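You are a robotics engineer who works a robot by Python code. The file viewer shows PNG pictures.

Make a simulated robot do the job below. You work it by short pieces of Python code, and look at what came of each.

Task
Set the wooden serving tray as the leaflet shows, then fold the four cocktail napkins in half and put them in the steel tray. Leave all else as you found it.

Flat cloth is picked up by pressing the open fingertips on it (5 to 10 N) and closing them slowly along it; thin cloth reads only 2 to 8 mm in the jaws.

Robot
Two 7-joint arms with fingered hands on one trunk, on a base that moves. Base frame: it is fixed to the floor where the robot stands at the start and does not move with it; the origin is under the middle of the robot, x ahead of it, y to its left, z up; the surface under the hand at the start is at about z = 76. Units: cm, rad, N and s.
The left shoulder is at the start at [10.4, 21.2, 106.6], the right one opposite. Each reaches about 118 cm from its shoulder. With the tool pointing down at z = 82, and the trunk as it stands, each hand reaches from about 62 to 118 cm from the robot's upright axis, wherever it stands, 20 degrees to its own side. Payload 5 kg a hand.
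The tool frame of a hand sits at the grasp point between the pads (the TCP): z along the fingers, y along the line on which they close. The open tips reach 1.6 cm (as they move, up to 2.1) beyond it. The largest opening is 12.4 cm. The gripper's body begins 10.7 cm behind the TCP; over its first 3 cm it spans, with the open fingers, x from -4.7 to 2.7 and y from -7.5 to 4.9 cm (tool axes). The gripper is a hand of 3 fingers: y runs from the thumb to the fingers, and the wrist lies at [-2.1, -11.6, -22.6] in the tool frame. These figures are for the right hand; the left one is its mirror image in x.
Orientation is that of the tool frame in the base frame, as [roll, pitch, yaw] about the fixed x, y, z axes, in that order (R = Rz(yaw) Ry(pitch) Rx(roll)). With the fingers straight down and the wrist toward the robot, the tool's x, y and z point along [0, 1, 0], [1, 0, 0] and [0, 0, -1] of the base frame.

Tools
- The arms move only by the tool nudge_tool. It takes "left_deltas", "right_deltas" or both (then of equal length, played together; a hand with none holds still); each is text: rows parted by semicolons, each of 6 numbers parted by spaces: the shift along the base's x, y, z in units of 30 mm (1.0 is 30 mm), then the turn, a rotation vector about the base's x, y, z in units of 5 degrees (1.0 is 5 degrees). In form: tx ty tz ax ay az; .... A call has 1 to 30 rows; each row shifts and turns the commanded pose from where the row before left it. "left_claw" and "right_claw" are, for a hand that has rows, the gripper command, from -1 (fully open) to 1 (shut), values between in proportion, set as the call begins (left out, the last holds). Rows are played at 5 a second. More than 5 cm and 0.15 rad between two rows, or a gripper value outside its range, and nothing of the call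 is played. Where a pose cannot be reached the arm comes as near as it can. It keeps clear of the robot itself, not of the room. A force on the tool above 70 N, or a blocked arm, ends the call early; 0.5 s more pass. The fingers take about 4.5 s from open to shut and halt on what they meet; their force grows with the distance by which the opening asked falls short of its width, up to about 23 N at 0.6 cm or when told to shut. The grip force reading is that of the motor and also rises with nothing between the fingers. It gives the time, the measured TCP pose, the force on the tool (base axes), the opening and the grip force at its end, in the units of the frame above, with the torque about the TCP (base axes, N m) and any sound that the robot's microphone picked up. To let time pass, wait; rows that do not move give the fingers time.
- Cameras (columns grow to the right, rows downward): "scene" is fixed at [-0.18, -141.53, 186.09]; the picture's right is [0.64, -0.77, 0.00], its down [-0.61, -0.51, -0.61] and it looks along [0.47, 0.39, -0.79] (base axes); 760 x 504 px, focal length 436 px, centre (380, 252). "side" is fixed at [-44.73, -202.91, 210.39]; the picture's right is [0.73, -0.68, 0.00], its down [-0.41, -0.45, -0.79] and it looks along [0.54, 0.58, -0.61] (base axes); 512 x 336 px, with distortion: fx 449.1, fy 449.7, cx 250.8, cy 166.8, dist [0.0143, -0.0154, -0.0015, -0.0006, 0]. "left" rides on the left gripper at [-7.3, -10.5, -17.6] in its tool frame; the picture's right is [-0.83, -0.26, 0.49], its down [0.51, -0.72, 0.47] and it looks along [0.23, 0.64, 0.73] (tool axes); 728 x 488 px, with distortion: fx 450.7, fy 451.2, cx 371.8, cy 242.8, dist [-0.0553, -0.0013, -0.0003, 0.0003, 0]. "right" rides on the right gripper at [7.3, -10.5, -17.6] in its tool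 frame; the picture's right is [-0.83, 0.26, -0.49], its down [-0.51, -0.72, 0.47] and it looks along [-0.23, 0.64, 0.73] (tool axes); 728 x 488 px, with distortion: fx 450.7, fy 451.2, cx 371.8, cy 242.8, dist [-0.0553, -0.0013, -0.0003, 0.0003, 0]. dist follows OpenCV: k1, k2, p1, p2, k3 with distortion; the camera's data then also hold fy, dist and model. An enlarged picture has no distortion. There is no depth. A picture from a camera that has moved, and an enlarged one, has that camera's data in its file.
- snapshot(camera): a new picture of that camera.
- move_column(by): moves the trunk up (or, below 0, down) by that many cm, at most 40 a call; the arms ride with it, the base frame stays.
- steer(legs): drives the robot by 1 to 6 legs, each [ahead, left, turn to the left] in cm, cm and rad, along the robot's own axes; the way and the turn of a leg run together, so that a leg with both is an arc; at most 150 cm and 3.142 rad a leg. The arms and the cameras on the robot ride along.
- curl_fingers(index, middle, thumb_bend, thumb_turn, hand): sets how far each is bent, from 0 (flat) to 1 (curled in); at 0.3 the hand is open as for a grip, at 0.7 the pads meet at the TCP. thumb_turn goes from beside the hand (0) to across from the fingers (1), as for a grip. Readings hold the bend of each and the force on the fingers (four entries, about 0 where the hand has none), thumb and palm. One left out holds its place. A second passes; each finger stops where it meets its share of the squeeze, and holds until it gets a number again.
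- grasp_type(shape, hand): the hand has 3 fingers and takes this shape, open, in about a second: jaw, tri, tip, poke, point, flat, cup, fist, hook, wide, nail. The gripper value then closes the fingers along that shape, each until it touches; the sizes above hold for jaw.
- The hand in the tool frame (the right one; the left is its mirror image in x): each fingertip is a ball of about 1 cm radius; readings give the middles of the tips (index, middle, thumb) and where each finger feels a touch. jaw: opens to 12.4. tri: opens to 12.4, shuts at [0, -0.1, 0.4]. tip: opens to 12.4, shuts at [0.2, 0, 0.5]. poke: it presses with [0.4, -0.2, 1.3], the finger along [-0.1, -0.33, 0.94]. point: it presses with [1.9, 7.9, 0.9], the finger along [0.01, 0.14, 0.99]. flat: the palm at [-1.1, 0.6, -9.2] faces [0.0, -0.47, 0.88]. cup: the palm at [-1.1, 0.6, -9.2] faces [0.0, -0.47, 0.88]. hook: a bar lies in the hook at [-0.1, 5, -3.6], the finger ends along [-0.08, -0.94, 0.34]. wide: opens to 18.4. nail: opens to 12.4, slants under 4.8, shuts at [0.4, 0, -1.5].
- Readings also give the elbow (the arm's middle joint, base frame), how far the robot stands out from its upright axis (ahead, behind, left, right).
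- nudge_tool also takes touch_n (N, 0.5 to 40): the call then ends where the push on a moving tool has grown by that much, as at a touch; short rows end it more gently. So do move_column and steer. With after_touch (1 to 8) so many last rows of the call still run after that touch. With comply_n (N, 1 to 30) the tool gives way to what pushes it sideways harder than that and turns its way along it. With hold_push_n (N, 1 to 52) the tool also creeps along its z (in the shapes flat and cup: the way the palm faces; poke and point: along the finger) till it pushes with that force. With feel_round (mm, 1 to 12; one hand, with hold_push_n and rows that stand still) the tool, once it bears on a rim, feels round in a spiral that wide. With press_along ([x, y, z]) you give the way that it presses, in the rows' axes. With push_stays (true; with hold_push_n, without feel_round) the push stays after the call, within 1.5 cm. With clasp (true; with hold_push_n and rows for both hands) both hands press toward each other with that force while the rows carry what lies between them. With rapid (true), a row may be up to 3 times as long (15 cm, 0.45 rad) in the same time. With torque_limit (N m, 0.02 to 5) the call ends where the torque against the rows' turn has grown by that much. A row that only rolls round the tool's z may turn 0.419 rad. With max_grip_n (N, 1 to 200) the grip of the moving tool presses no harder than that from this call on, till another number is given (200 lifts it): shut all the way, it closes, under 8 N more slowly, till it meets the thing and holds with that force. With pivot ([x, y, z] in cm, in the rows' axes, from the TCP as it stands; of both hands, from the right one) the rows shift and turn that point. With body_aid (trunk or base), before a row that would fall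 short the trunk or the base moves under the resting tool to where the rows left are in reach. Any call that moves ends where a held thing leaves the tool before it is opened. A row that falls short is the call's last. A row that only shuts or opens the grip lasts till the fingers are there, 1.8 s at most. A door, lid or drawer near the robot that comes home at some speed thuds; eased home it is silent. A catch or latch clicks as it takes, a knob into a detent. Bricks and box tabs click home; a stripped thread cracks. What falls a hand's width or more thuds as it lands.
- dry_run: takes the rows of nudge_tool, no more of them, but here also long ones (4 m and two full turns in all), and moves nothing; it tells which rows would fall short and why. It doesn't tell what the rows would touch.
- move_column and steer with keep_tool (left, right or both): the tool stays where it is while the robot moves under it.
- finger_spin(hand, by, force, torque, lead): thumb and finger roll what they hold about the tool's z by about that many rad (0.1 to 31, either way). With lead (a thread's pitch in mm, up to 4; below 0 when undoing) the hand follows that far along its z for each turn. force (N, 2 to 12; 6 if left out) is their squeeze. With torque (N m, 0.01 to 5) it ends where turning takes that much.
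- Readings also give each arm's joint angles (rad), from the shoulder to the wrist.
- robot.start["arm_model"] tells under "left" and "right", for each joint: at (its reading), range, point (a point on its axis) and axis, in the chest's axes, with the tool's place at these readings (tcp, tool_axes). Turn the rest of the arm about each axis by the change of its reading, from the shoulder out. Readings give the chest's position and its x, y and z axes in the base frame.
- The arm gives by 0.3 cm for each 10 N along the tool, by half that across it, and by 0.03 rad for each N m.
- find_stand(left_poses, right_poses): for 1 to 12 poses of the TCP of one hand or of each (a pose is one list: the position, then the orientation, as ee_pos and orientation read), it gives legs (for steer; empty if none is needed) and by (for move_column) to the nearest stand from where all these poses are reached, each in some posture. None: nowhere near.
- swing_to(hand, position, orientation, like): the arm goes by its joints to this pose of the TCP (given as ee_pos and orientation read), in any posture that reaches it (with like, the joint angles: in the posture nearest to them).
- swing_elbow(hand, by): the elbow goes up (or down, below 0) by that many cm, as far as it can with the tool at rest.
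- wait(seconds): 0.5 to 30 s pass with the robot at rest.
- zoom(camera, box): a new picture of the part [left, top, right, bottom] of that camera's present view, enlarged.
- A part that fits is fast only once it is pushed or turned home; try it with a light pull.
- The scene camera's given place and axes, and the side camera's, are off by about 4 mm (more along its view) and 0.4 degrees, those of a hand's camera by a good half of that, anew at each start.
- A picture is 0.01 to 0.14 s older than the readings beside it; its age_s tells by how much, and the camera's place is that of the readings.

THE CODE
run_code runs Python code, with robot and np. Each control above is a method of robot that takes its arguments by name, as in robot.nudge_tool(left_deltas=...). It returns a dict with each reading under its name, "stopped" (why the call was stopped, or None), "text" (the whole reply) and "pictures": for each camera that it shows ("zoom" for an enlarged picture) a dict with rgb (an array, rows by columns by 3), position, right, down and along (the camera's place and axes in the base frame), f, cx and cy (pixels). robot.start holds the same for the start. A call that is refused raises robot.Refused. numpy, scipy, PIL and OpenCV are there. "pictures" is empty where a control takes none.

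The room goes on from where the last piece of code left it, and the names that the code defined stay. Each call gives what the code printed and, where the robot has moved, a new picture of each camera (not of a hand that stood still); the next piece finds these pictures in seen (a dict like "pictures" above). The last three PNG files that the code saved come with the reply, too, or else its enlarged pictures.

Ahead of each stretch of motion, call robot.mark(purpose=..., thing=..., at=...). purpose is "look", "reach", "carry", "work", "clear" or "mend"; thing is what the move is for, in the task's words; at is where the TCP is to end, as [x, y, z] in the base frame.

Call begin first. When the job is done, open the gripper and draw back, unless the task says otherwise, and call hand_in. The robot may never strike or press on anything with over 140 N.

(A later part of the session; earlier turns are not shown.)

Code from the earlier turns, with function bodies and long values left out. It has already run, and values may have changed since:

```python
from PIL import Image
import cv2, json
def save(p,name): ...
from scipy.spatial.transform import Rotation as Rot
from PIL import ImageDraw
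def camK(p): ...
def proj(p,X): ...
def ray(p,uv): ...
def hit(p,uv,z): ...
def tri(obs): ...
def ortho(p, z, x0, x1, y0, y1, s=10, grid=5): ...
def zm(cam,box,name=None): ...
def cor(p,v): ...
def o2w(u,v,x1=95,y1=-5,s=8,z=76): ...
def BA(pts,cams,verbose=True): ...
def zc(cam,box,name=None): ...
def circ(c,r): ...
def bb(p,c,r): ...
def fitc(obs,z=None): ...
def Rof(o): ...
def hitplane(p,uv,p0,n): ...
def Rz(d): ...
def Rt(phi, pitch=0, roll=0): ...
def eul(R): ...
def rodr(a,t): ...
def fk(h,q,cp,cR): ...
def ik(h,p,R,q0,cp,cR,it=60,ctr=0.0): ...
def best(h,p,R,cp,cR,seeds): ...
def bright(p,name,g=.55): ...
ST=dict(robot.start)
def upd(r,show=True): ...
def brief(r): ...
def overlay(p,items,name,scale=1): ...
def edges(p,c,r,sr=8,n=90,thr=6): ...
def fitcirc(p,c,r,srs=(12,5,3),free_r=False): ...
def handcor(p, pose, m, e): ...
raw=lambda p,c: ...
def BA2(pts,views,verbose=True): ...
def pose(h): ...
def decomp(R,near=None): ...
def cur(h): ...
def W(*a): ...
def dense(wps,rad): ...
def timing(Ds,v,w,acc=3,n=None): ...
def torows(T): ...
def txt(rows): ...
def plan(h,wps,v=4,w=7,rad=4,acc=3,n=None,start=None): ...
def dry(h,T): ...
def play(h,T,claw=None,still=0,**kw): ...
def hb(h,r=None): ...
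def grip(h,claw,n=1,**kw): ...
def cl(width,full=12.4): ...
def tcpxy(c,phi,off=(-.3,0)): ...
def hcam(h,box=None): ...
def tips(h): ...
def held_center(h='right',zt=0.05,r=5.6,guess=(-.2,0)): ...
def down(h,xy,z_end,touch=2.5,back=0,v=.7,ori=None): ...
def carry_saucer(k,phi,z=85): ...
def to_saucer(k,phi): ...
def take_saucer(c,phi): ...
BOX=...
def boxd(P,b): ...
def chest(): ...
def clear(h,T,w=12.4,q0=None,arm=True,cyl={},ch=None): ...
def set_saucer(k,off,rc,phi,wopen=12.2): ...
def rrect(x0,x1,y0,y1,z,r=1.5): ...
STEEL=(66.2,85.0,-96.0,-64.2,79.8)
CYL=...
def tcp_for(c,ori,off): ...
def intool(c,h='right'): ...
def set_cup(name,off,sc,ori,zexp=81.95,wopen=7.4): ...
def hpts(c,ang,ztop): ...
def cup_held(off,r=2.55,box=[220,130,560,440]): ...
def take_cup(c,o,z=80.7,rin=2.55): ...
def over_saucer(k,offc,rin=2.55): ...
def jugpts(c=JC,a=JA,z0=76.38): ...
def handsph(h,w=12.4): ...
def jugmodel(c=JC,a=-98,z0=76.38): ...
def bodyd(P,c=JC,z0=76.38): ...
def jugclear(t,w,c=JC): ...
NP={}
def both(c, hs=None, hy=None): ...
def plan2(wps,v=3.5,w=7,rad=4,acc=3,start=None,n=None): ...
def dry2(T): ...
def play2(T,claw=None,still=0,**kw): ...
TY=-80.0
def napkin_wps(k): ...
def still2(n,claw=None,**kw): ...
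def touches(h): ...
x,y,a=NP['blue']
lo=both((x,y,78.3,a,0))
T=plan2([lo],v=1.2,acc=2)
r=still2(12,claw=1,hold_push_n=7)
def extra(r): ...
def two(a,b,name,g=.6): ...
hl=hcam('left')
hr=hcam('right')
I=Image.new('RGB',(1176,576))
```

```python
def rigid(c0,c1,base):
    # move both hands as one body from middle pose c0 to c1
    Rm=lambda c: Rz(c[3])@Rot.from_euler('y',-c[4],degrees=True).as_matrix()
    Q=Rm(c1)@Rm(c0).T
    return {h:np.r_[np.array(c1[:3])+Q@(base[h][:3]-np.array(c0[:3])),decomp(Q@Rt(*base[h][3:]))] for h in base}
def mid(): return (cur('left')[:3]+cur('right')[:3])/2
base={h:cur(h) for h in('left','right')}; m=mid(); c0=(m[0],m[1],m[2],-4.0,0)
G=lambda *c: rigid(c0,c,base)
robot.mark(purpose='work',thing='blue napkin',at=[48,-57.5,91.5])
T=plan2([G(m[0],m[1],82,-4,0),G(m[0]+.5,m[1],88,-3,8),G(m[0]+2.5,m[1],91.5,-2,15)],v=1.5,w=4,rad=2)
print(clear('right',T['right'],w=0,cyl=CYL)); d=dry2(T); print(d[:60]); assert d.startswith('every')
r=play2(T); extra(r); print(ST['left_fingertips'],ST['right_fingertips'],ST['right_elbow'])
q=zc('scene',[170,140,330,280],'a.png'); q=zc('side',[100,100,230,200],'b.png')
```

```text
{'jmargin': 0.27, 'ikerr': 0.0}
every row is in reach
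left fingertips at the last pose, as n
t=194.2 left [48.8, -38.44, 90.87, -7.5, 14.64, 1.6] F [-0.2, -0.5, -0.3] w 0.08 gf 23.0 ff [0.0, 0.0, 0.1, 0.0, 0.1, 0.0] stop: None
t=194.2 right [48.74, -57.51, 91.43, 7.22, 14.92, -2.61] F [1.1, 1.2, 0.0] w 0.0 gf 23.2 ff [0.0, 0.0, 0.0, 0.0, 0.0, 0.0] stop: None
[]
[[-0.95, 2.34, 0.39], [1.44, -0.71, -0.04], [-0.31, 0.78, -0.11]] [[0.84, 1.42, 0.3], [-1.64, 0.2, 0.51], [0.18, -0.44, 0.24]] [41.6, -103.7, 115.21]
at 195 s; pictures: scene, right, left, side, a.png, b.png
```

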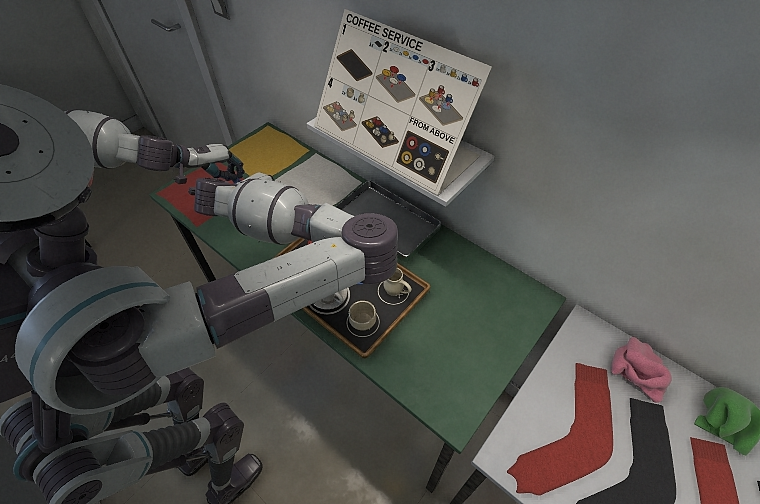

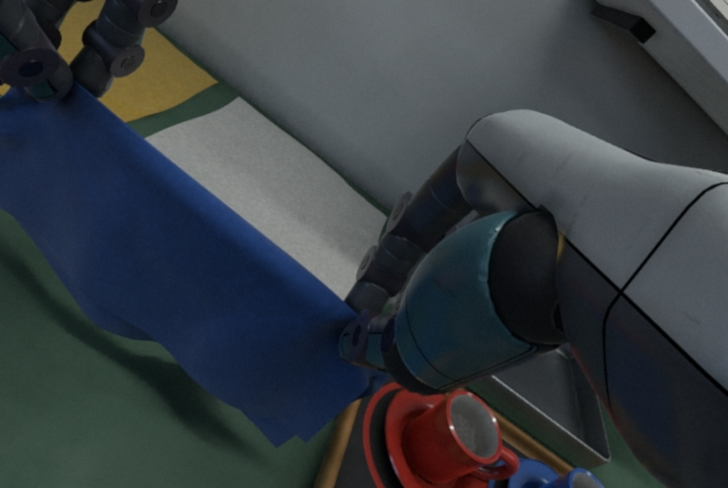

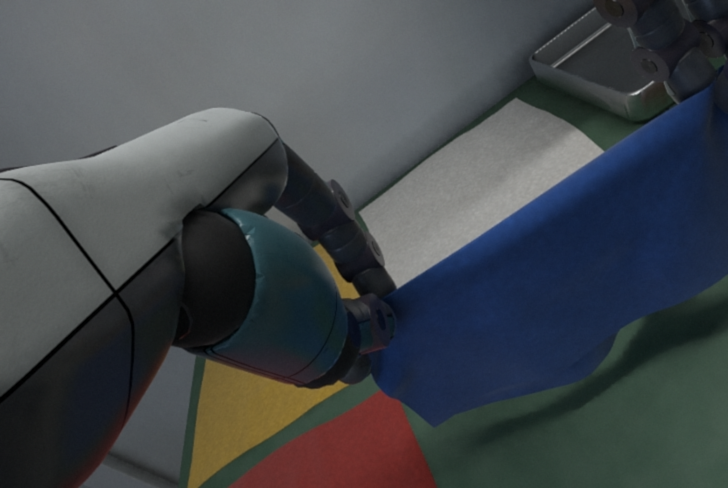

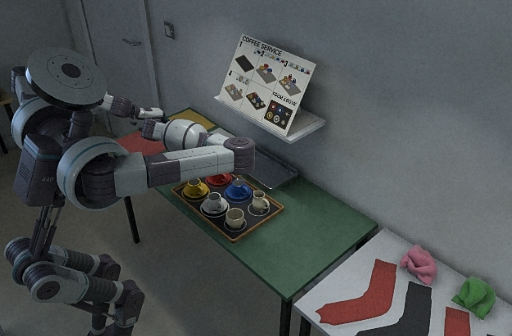

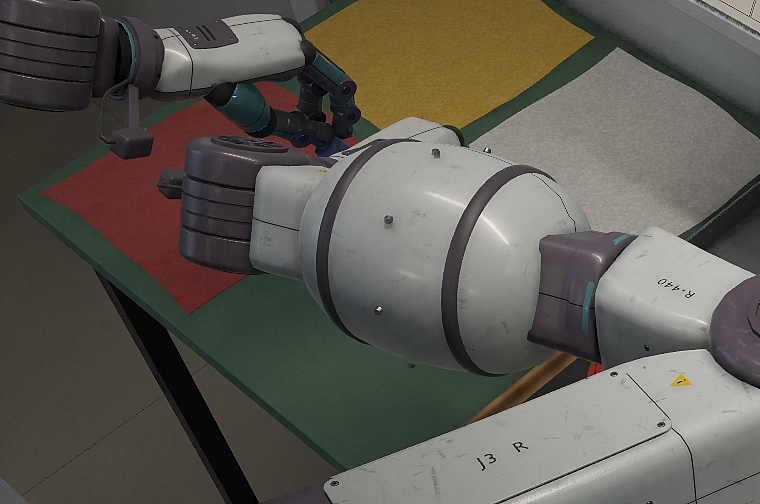

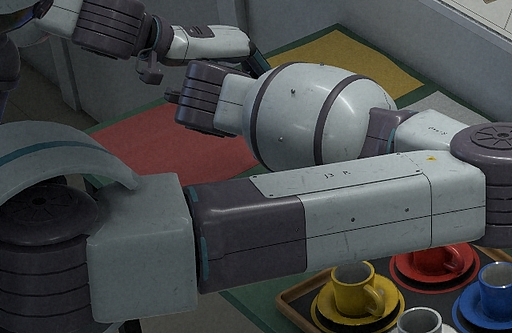

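```python
hl=hcam('left'); hr=hcam('right')
print('bracket',hit(hr,[(655,30),(597,2)],110.2).round(1),hit(hr,[(643,42),(592,12)],108.7).round(1),hit(hr,[(643,42),(592,12)],108.2).round(1))
print('shelf lower front edge',hit(hr,[(660,18),(728,95)],110.2).round(1))
def vplane(p,x,y0,y1,z0,z1,s=16):
    ys=y1-(np.arange(int((y1-y0)*s))+.5)/s; zs=z1-(np.arange(int((z1-z0)*s))+.5)/s
    Y,Zz=np.meshgrid(ys,zs); uv=proj(p,np.stack([np.full_like(Y,x),Y,Zz],-1)).astype(np.float32)
    im=cv2.remap(np.asarray(p['rgb']).astype(np.uint8),uv[...,0]-.5,uv[...,1]-.5,cv2.INTER_CUBIC); I=Image.fromarray((255*(im/255.)**.6).astype(np.uint8)); D=ImageDraw.Draw(I,'RGBA')
    for z in np.arange(np.ceil(z0/2)*2,z1,2): D.line([(0,(z1-z)*s),(I.width,(z1-z)*s)],fill=(255,255,255,50)); D.text((2,(z1-z)*s-10),'%g'%z,fill=(0,255,255,255))
    for y in np.arange(np.ceil(y0/5)*5,y1,5): D.line([((y1-y)*s,0),((y1-y)*s,I.height)],fill=(255,255,255,50)); D.text(((y1-y)*s+2,2),'%g'%y,fill=(0,255,255,255))
    return I
I=Image.new('RGB',(1176,330)); I.paste(vplane(hl,49.3,-66,-30,75,95),(0,0)); I.paste(vplane(hr,49.3,-66,-30,75,95),(600,0)); I.save('a.png')
bright(hcam('right',[520,0,728,140]),'b.png',.6)
two(hcam('left',[330,280,728,488]),hcam('right',[0,200,420,488]),'c.png',.55)
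```

```text
bracket [[ 74.6 -64.2 110.2]
 [ 91.2 -62.5 110.2]] [[ 70.6 -62.9 108.7]
 [ 83.7 -61.4 108.7]] [[ 65.1 -61.2 108.2]
 [ 76.4 -59.9 108.2]]
shelf lower front edge [[ 68.9 -62.  110.2]
 [ 70.5 -70.3 110.2]]
at 196 s; pictures: a.png, b.png, c.png
```

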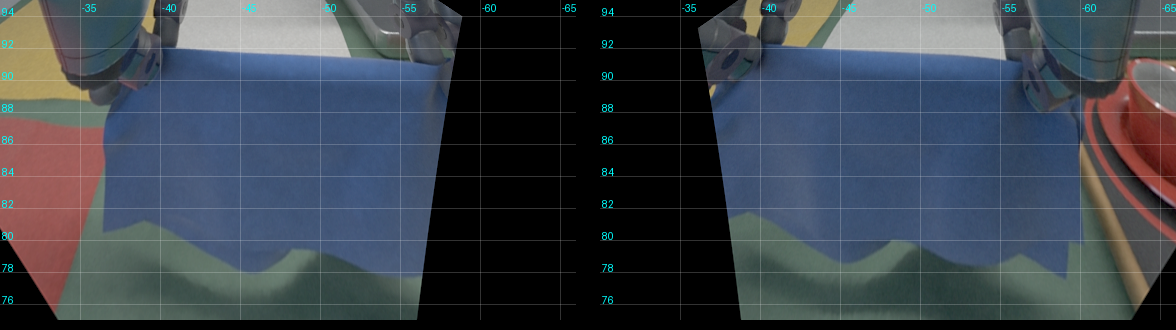

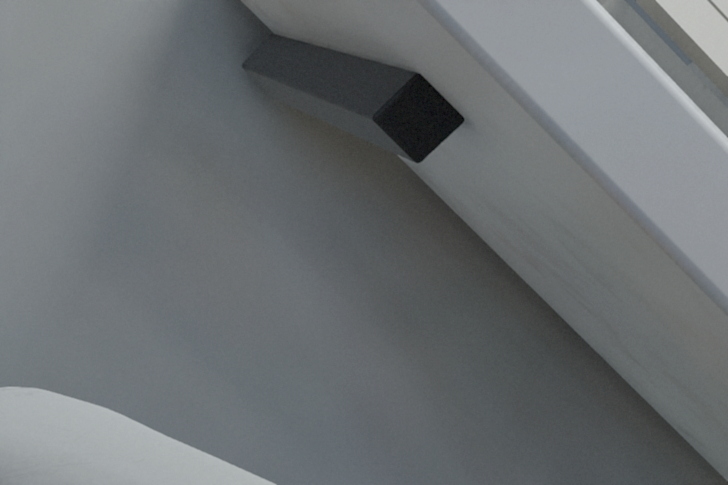

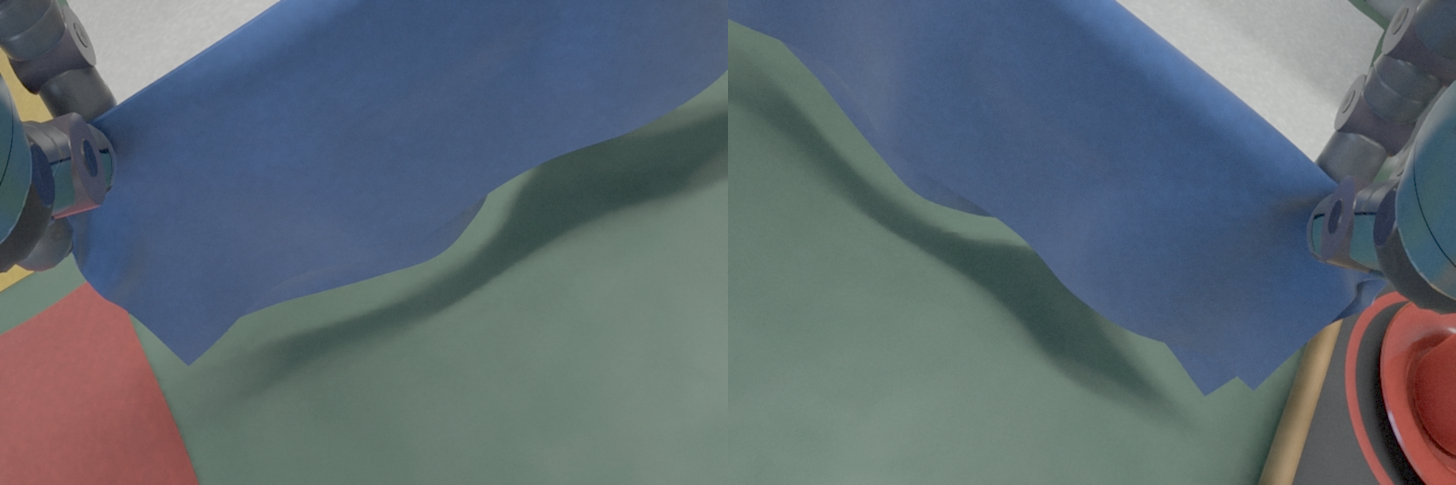

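```python
BOX['shelf']=([65.3,-106.9,109.6],[88,-58.4,112.2]); BOX['br1']=([69,-65,107.5],[88,-61,110]); BOX['br2']=([69,-104,107.5],[88,-100,110])
base={h:cur(h) for h in('left','right')}; m=mid(); print(m)
def pinch(h):
    t=tips(h); return (t[0]+t[2])/2
print(pinch('left'),pinch('right'))
dv=pinch('left')-pinch('right'); yaw0=np.degrees(np.arctan2(-dv[0],dv[1])); pm=(pinch('left')+pinch('right'))/2; print(yaw0,pm)
c0=(pm[0],pm[1],pm[2],yaw0,15)
G=lambda *c: rigid(c0,c,base)
wp=[G(66,-46,93,-2,36),G(78,-54,93,-1,43),G(81,TY,93,-.5,43),G(82.2,TY,90,-.5,42)]
T=plan2(wp,v=2.6,w=5,rad=[8,8,3])
print(len(T['left']))
cR_=clear('right',T['right'],w=0,cyl=CYL); qR=clear.q; cL_=clear('left',T['left'],w=0,cyl=CYL); qL=clear.q; print(cR_,cL_); print(dry2(T)[:300])
st={h:T[h][-1] for h in T}
T2=plan2([G(80.5,TY,87,-.5,40),G(72,TY,79.5,-.5,30)],v=1.3,w=3,rad=2,start=st)
BOX['rim']=([66.2,-96,76],[66.8,-64,79.8])
print(clear('right',T2['right'],w=0,cyl=CYL,q0=qR),clear('left',T2['left'],w=0,cyl=CYL,q0=qL)); del BOX['rim']
```

```text
[ 48.77  -47.975  91.15 ]
[ 50.25426673 -39.26263001  91.11184319] [ 49.22209913 -56.94781554  91.27306352]
-3.3401875268723087 [ 49.73818293 -48.10522278  91.19245336]
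26
{'shelf': (4.4, 11, 12), 'wall': (1.7, 25, 9), 'br1': (2.5, 11, 11), 'jmargin': 0.27, 'ikerr': 0.0} {'shelf': (5.7, 19, 12), 'wall': (2.2, 25, 9), 'br1': (3.6, 20, 12), 'jmargin': 0.1, 'ikerr': 0.0}
every row is in reach
left fingertips at the last pose, as now bent (base frame): [[83.1, -71.5, 90.3], [80.7, -68.9, 88.6], [81.5, -70.8, 89.6]]
right fingertips at the last pose, as now bent (base frame): [[82.8, -88.5, 90.6], [82.3, -91.0, 89.9], [81.4, -89.4, 89.4]]
{'wall': (1.7, 0, 9), 'rim': (-0.3, 14, 3), 'jug': (2.8, 14, 14), 'sugar': (5.9, 14, 19), 'bcup': (3.1, 14, 5), 'bh': (3.3, 14, 5), 'jmargin': 0.65, 'ikerr': 0.0} {'wall': (2.2, 0, 9), 'rim': (-1.0, 14, 3), 'ycup': (4.6, 14, 17), 'rcup': (0.9, 14, 5), 'rh': (5.1, 13, 15), 'jmargin': 0.75, 'ikerr': 0.0}
at 196 s; pictures: scene, side
```

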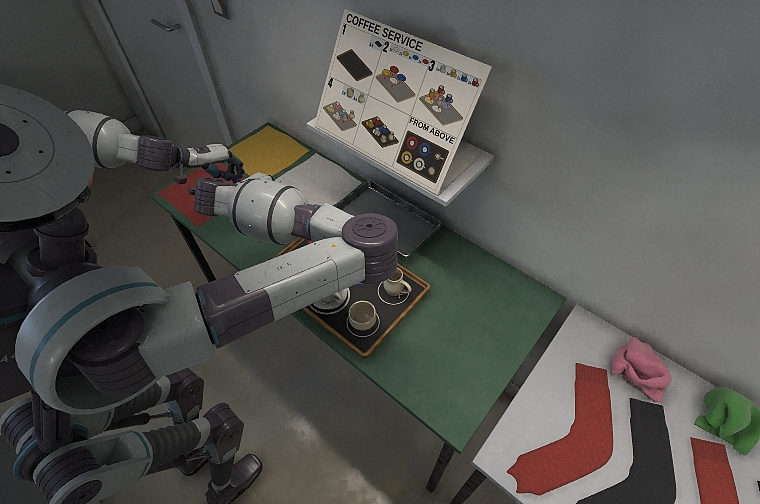

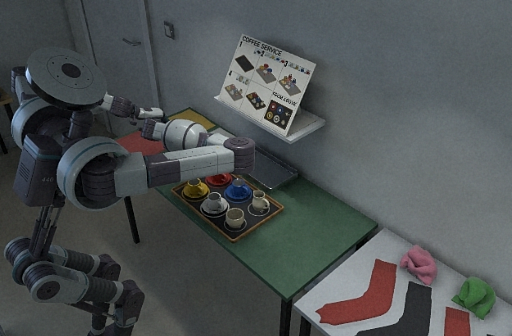

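```python
p_,R_=pose('left'); print('L thumb IP',((hitplane(hr,(30,68),p_-R_[:,0]*1.3,R_[:,0])-p_)@R_).round(1))
wp=[G(66,-46,93,-2,36),G(78,-54,93,-1,43),G(80.8,TY,93,-.5,43),G(81.5,TY,90.3,-.5,41)]
T=plan2(wp,v=2.6,w=5,rad=[8,8,2.5])
print(clear('right',T['right'],w=0,cyl=CYL),clear('left',T['left'],w=0,cyl=CYL)); d=dry2(T); assert d.startswith('every')
robot.mark(purpose='carry',thing='blue napkin',at=[71.5,-89.3,79.5])
r=play2(T); extra(r); print(pinch('left'),pinch('right'),ST['left_elbow'],ST['right_elbow'])
q=zc('scene',[310,160,460,270],'a.png'); q=zc('side',[205,125,315,200],'b.png')
```

```text
L thumb IP [-1.3 -0.7 -2.4]
{'shelf': (4.4, 11, 12), 'wall': (2.3, 25, 9), 'br1': (2.5, 11, 11), 'jmargin': 0.27, 'ikerr': 0.0} {'shelf': (5.7, 19, 12), 'wall': (2.8, 25, 9), 'br1': (3.6, 20, 12), 'jmargin': 0.1, 'ikerr': 0.0}
t=202.1 left [80.42, -70.37, 89.32, -5.6, 40.48, 3.69] F [0.1, -0.3, 0.1] w 0.08 gf 22.6 ff [0.0, 0.0, 0.0, 0.1, 0.0, 0.0] stop: None
t=202.1 right [80.94, -89.45, 90.28, 12.78, 40.3, -8.28] F [2.6, 2.4, -0.3] w 0.0 gf 22.9 ff [0.0, 0.0, 0.1, 0.0, 0.0, 0.1] stop: None
[]
[ 81.723476   -71.09059975  90.25936751] [ 81.41626345 -88.86433639  90.33719492] [38.09, -28.21, 106.99] [29.79, -123.0, 117.71]
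at 202 s; pictures: scene, right, left, side, a.png, b.png
```

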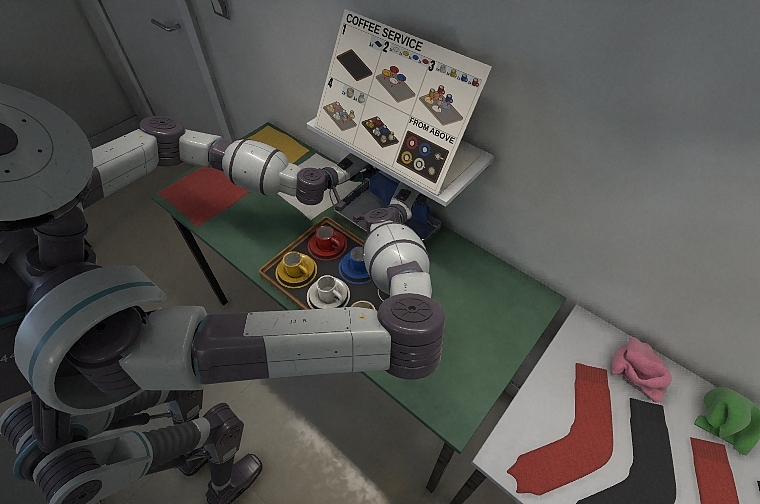

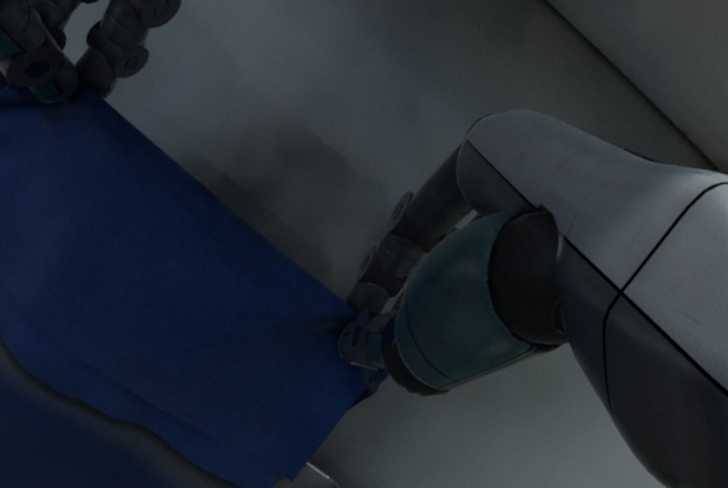

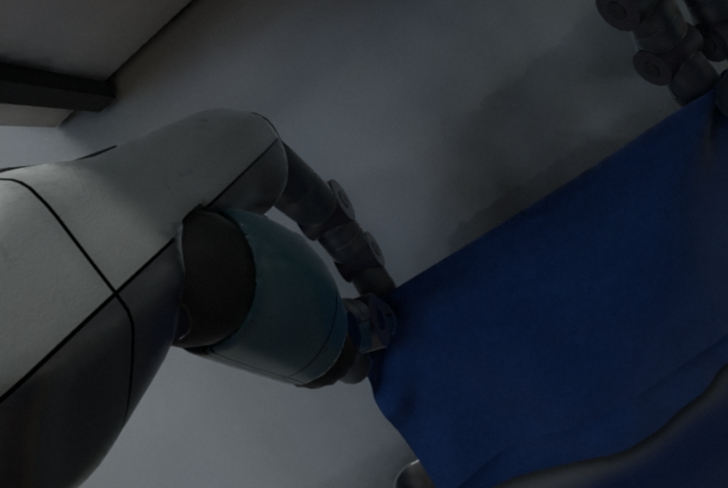

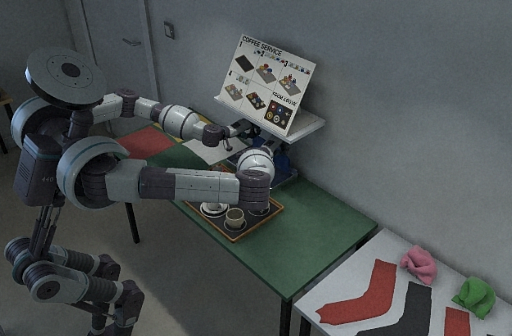

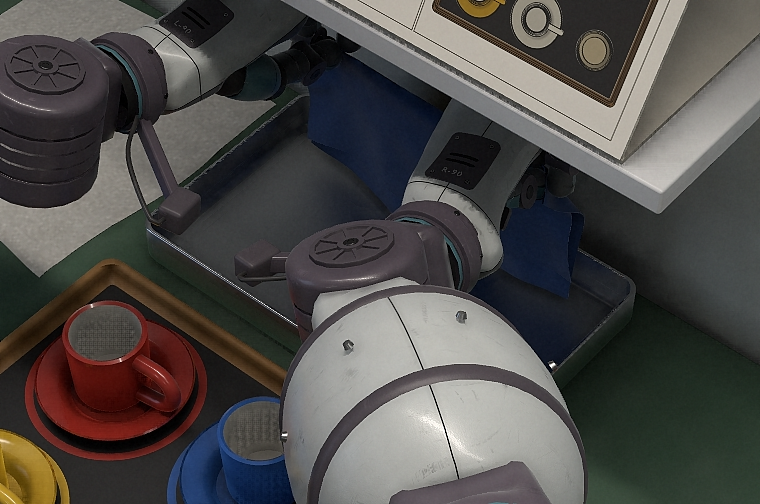

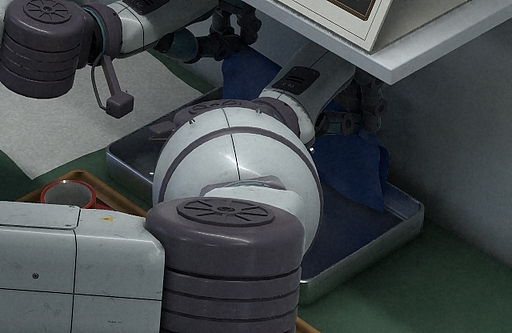

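```python
qa=zc('scene',[310,160,460,270]); qb=zc('side',[205,125,315,200])
print(tri([(qa,(569,297)),(qb,(383,212))]))
T2=plan2([G(81,TY,88.2,-.5,38),G(76.5,TY,83.3,-.5,24),G(71.8,TY,79.3,-.5,10)],v=1.2,w=3,rad=2)
BOX['rim']=([66.2,-96,76],[66.8,-64,79.8])
print(len(T2['left']),clear('right',T2['right'],w=0,cyl=CYL),clear('left',T2['left'],w=0,cyl=CYL)); del BOX['rim']
d=dry2(T2); print(d[:60]); assert d.startswith('every')
r=play2(T2); extra(r); print(pinch('left'),pinch('right'),ST['left_elbow'],ST['right_elbow'])
q=zc('scene',[310,160,460,270]); bright(q,'a.png',.7); q=zc('side',[205,125,315,200]); bright(q,'b.png',.7)
two(hcam('left'),hcam('right'),'c.png',.6)
```

```text
(array([ 82.42323606, -91.72100531,  78.21103856]), [array([ 1.7, -1.1]), array([-1.1,  0.6])])
16 {'shelf': (5.7, 0, 16), 'wall': (2.2, 0, 9), 'rim': (0.1, 15, 3), 'jmargin': 0.71, 'ikerr': 0.0} {'wall': (2.8, 0, 9), 'rim': (-0.9, 15, 3), 'rcup': (4.4, 15, 4), 'jmargin': 0.74, 'ikerr': 0.0}
every row is in reach
left fingertips at the last pose, as n
t=206.3 left [70.31, -70.33, 79.12, -4.91, 9.83, 1.28] F [-0.1, -0.5, 0.5] w 0.08 gf 22.5 ff [0.0, 0.1, 0.1, 0.1, 0.0, 0.0] stop: None
t=206.3 right [71.3, -89.39, 79.57, 10.02, 9.83, -1.92] F [1.4, 1.2, -0.6] w 0.0 gf 23.0 ff [0.0, 0.0, 0.0, 0.0, 0.1, 0.1] stop: None
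[]
[ 71.8891872  -71.07882043  79.21726636] [ 71.76434632 -88.78547193  79.34021029] [37.91, -27.42, 107.29] [30.9, -122.1, 121.91]
at 206 s; pictures: scene, right, left, side, a.png, b.png, c.png
```

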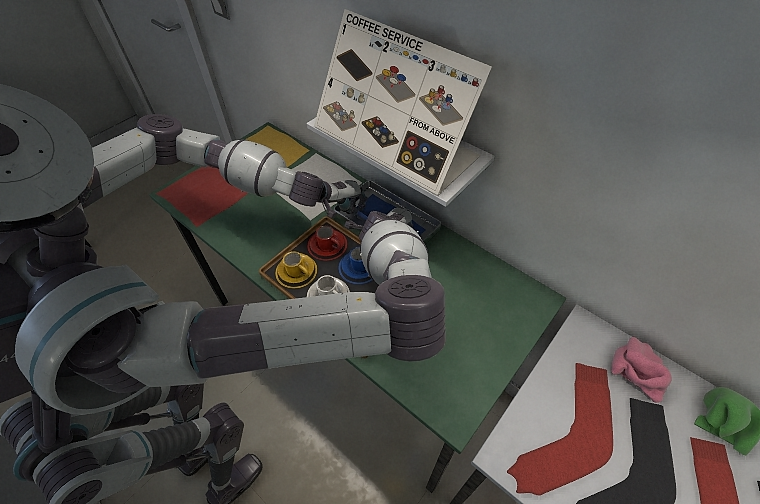

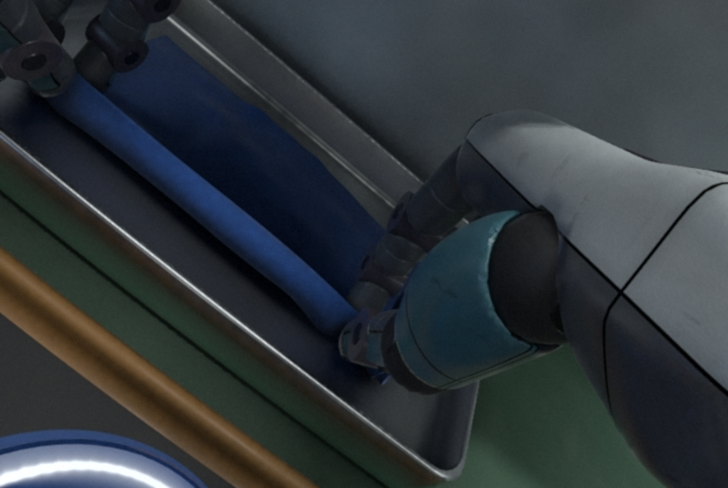

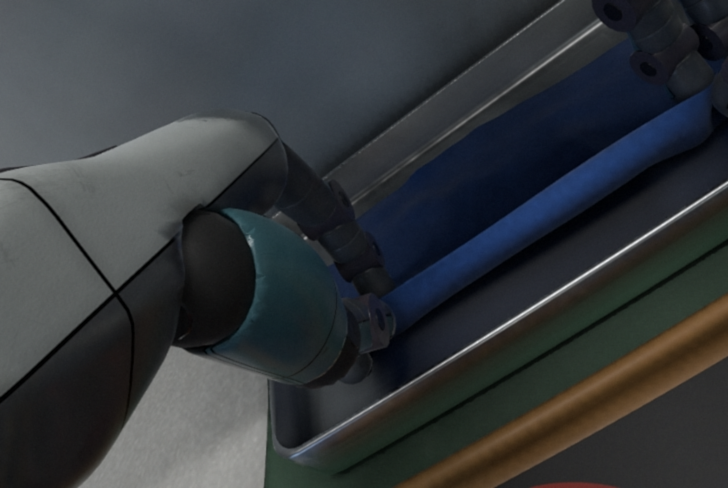

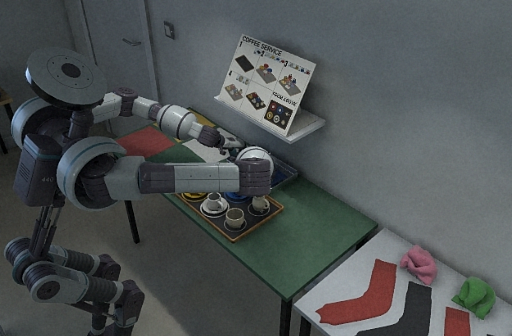

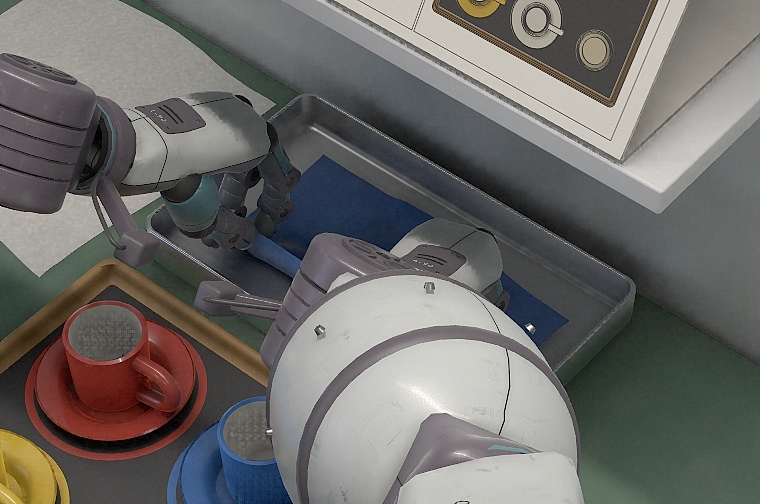

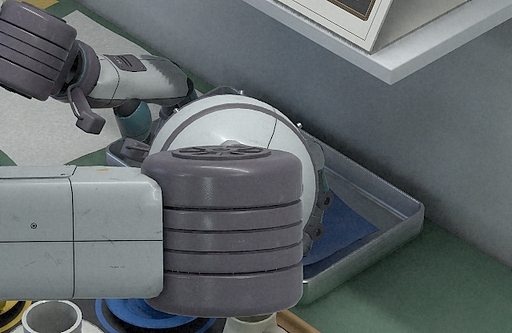

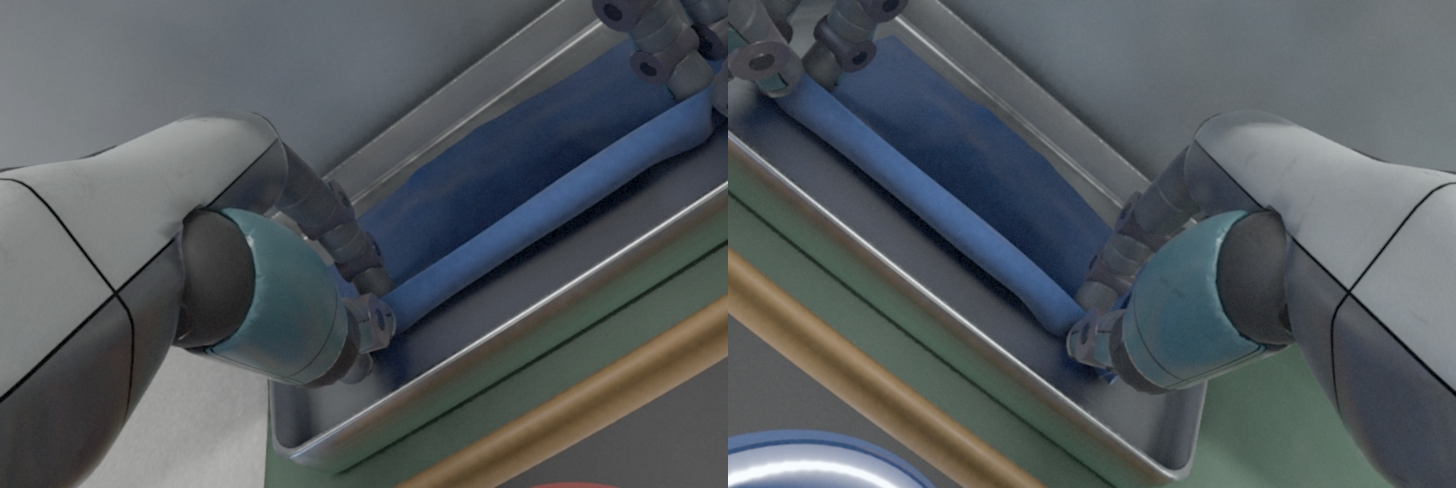

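```python
qa=zc('scene',[310,160,460,270]); print(hit(qa,[(323,155),(569,321)],76.9).round(1))
robot.mark(purpose='clear',thing='blue napkin',at=[71.7,-89.4,80])
tg={}
for h in('left','right'):
    c=cur(h); tg[h]=c.copy(); tg[h][0]=71.75; tg[h][2]=79.9; tg[h][4]=5; tg[h][5]=0
T=plan2([tg],n=6,acc=2)
T={h:np.r_[T[h][:1],T[h][:1],T[h]] for h in T}
BOX['rim']=([66.2,-96,76],[66.8,-64,79.8]); print([clear(h,T[h][-1:],w=3) for h in T]); del BOX['rim']
r=play2(T,claw=cl(3.0),still=1); print(tips('left').round(1),tips('right').round(1))
q=zc('scene',[310,160,460,270]); bright(q,'a.png',.7)
two(hcam('left'),hcam('right'),'c.png',.6)
```

```text
[[ 82.9 -67.8  76.9]
 [ 81.4 -92.4  76.9]]
[{'shelf': (4.5, 0, 16), 'rim': (0.4, 0, 3), 'jmargin': 0.85, 'ikerr': 0.0}, {'shelf': (4.2, 0, 16), 'rim': (0.5, 0, 3), 'jmargin': 0.49, 'ikerr': 0.0}]
t=209.2 left [71.81, -70.38, 79.99, -4.75, 5.19, 0.12] F [-0.3, 0.2, 0.0] w 3.16 gf 0.0 ff [0.0, 0.1, 0.0, 0.0, 0.0, 0.0] stop: None
t=209.2 right [71.72, -89.4, 79.91, 9.74, 5.08, 0.17] F [0.4, 0.1, -0.2] w 3.04 gf 0.0 ff [0.0, 0.0, 0.1, 0.0, 0.1, 0.0] stop: None
[[ 74.3 -71.4  79.7]
 [ 74.5 -69.1  79.6]
 [ 69.3 -70.2  79.5]] [[ 74.  -88.2  79.7]
 [ 74.5 -90.5  79.6]
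 [ 69.2 -89.9  79.3]]
at 209 s; pictures: scene, right, left, side, a.png, c.png
```

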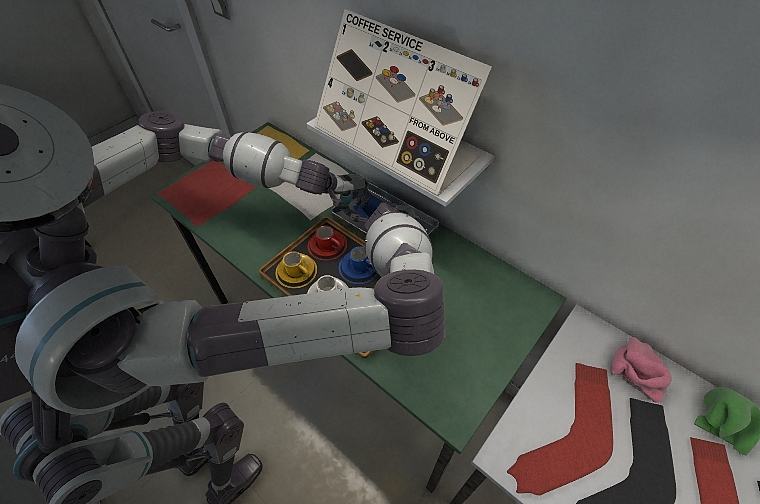

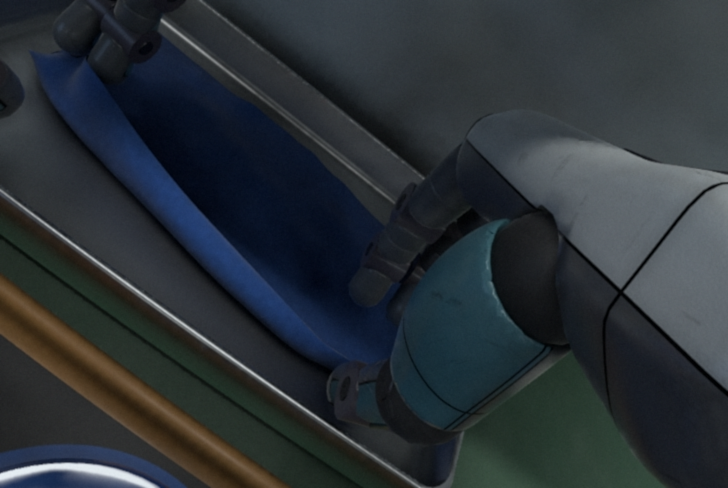

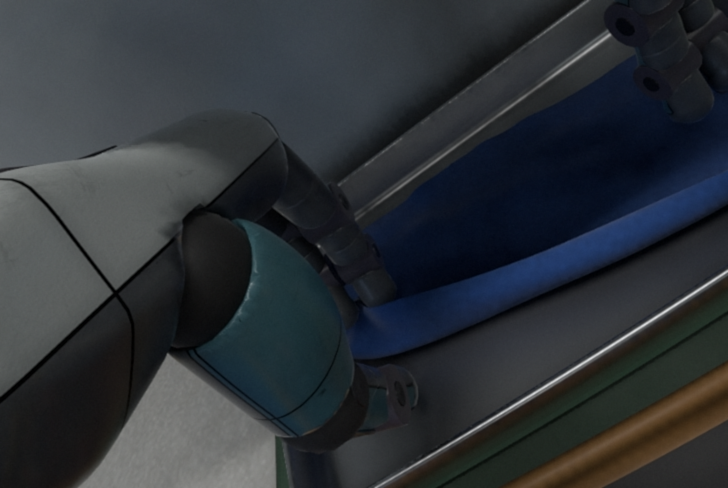

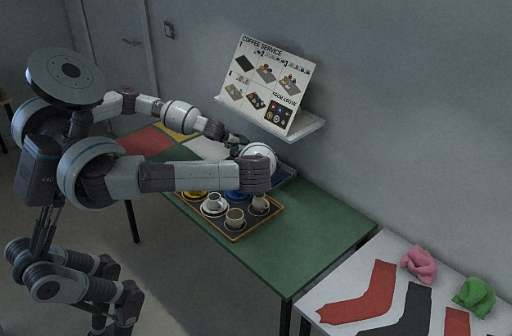

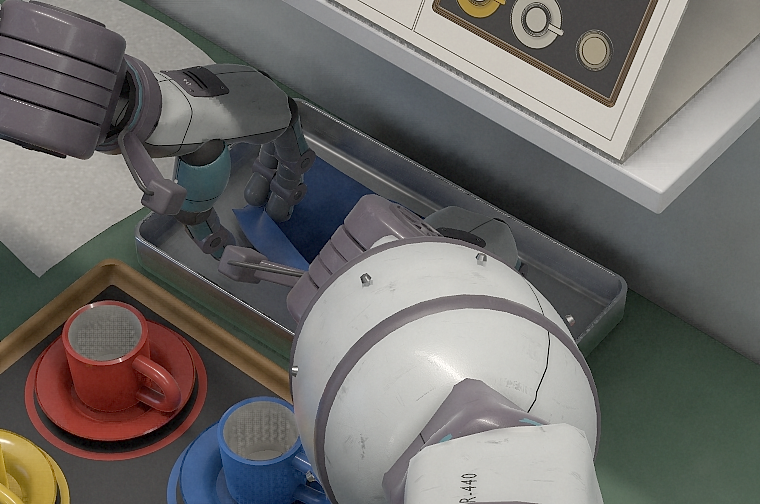

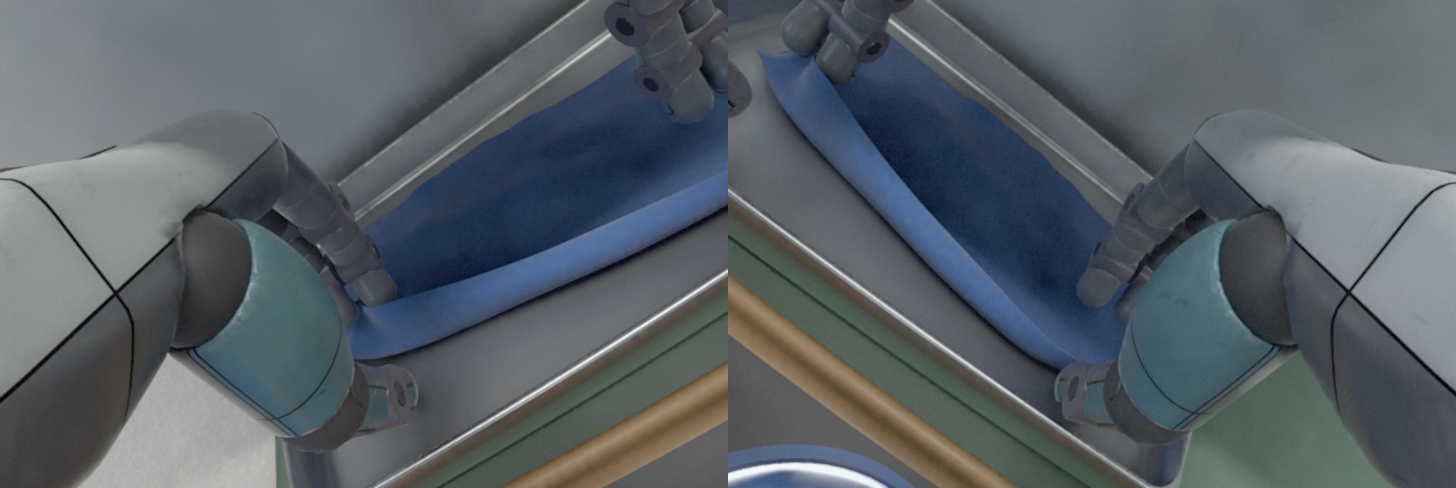

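```python
two(hcam('right',[0,0,210,160]),hcam('left',[280,220,480,400]),'a.png',.5)
q=zc('scene',[335,180,395,225]); bright(q,'b.png',.6)
q=zc('scene',[310,160,460,270]); q['rgb']=(255*(q['rgb']/255.)**.7); overlay(q,[rrect(*STEEL)],'c.png')
print(ST['left_fingertips'],ST['left_bend'])
```

```text
[[-0.82, 2.51, 0.53], [1.46, 2.5, 0.61], [0.01, -2.52, 0.28]] [0.6, 0.6, 0.59, 1.0]
at 209 s; pictures: a.png, b.png, c.png
```

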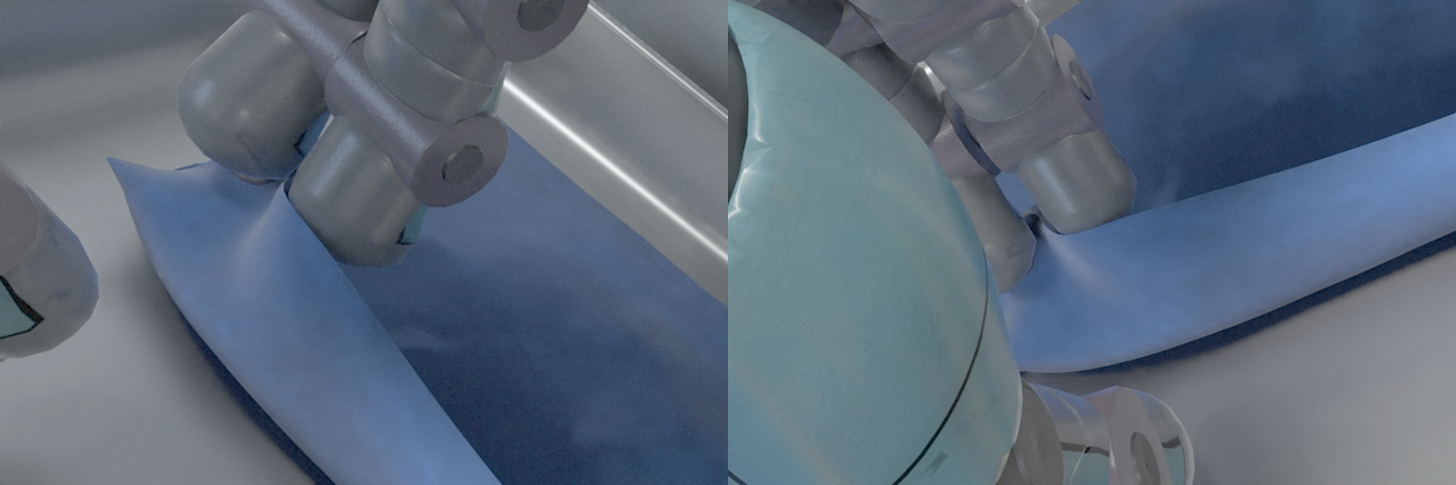

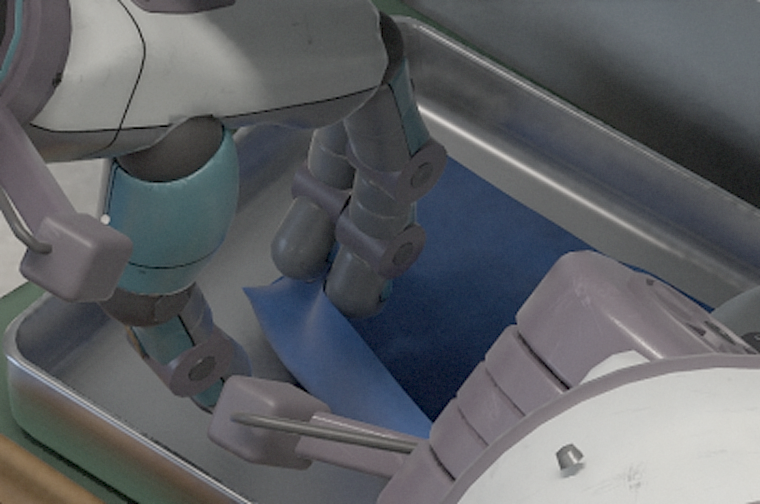

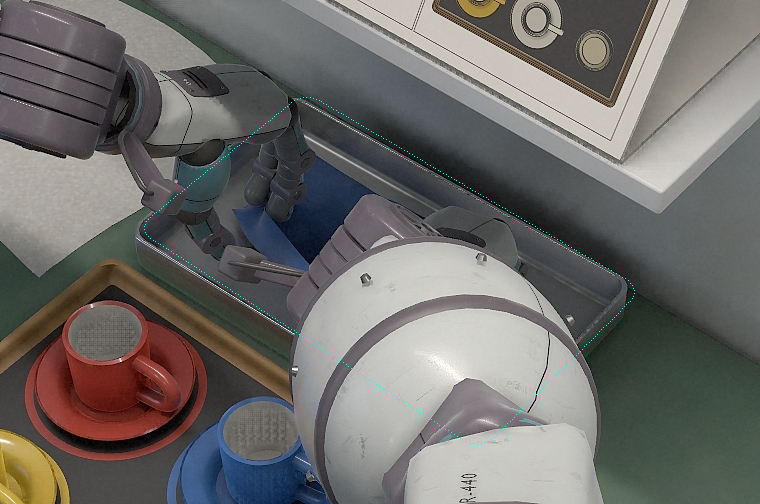

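```python
robot.mark(purpose='mend',thing='blue napkin',at=list(cur('left')[:3]))
r=upd(robot.curl_fingers(index=.71,middle=.5,hand='left'),False); hb('left',r); print(ST['left_fingertips'],ST['left_bend'])
two(hcam('right',[0,0,260,200]),hcam('left',[280,220,520,420]),'a.png',.5)
q=zc('scene',[335,180,395,225]); bright(q,'b.png',.6)
```

```text
t=210.2 left [71.8, -70.37, 79.98, -4.75, 5.19, 0.12] F [-0.1, 0.4, -0.3] w 2.08 gf 0.0 ff [0.0, 0.0, 0.0, 0.0, 0.1, 0.0] stop: None
[[-0.79, 0.86, 0.39], [1.59, 4.1, 0.5], [0.01, -2.52, 0.28]] [0.7, 0.5, 0.59, 1.0]
at 210 s; pictures: scene, left, side, a.png, b.png
```

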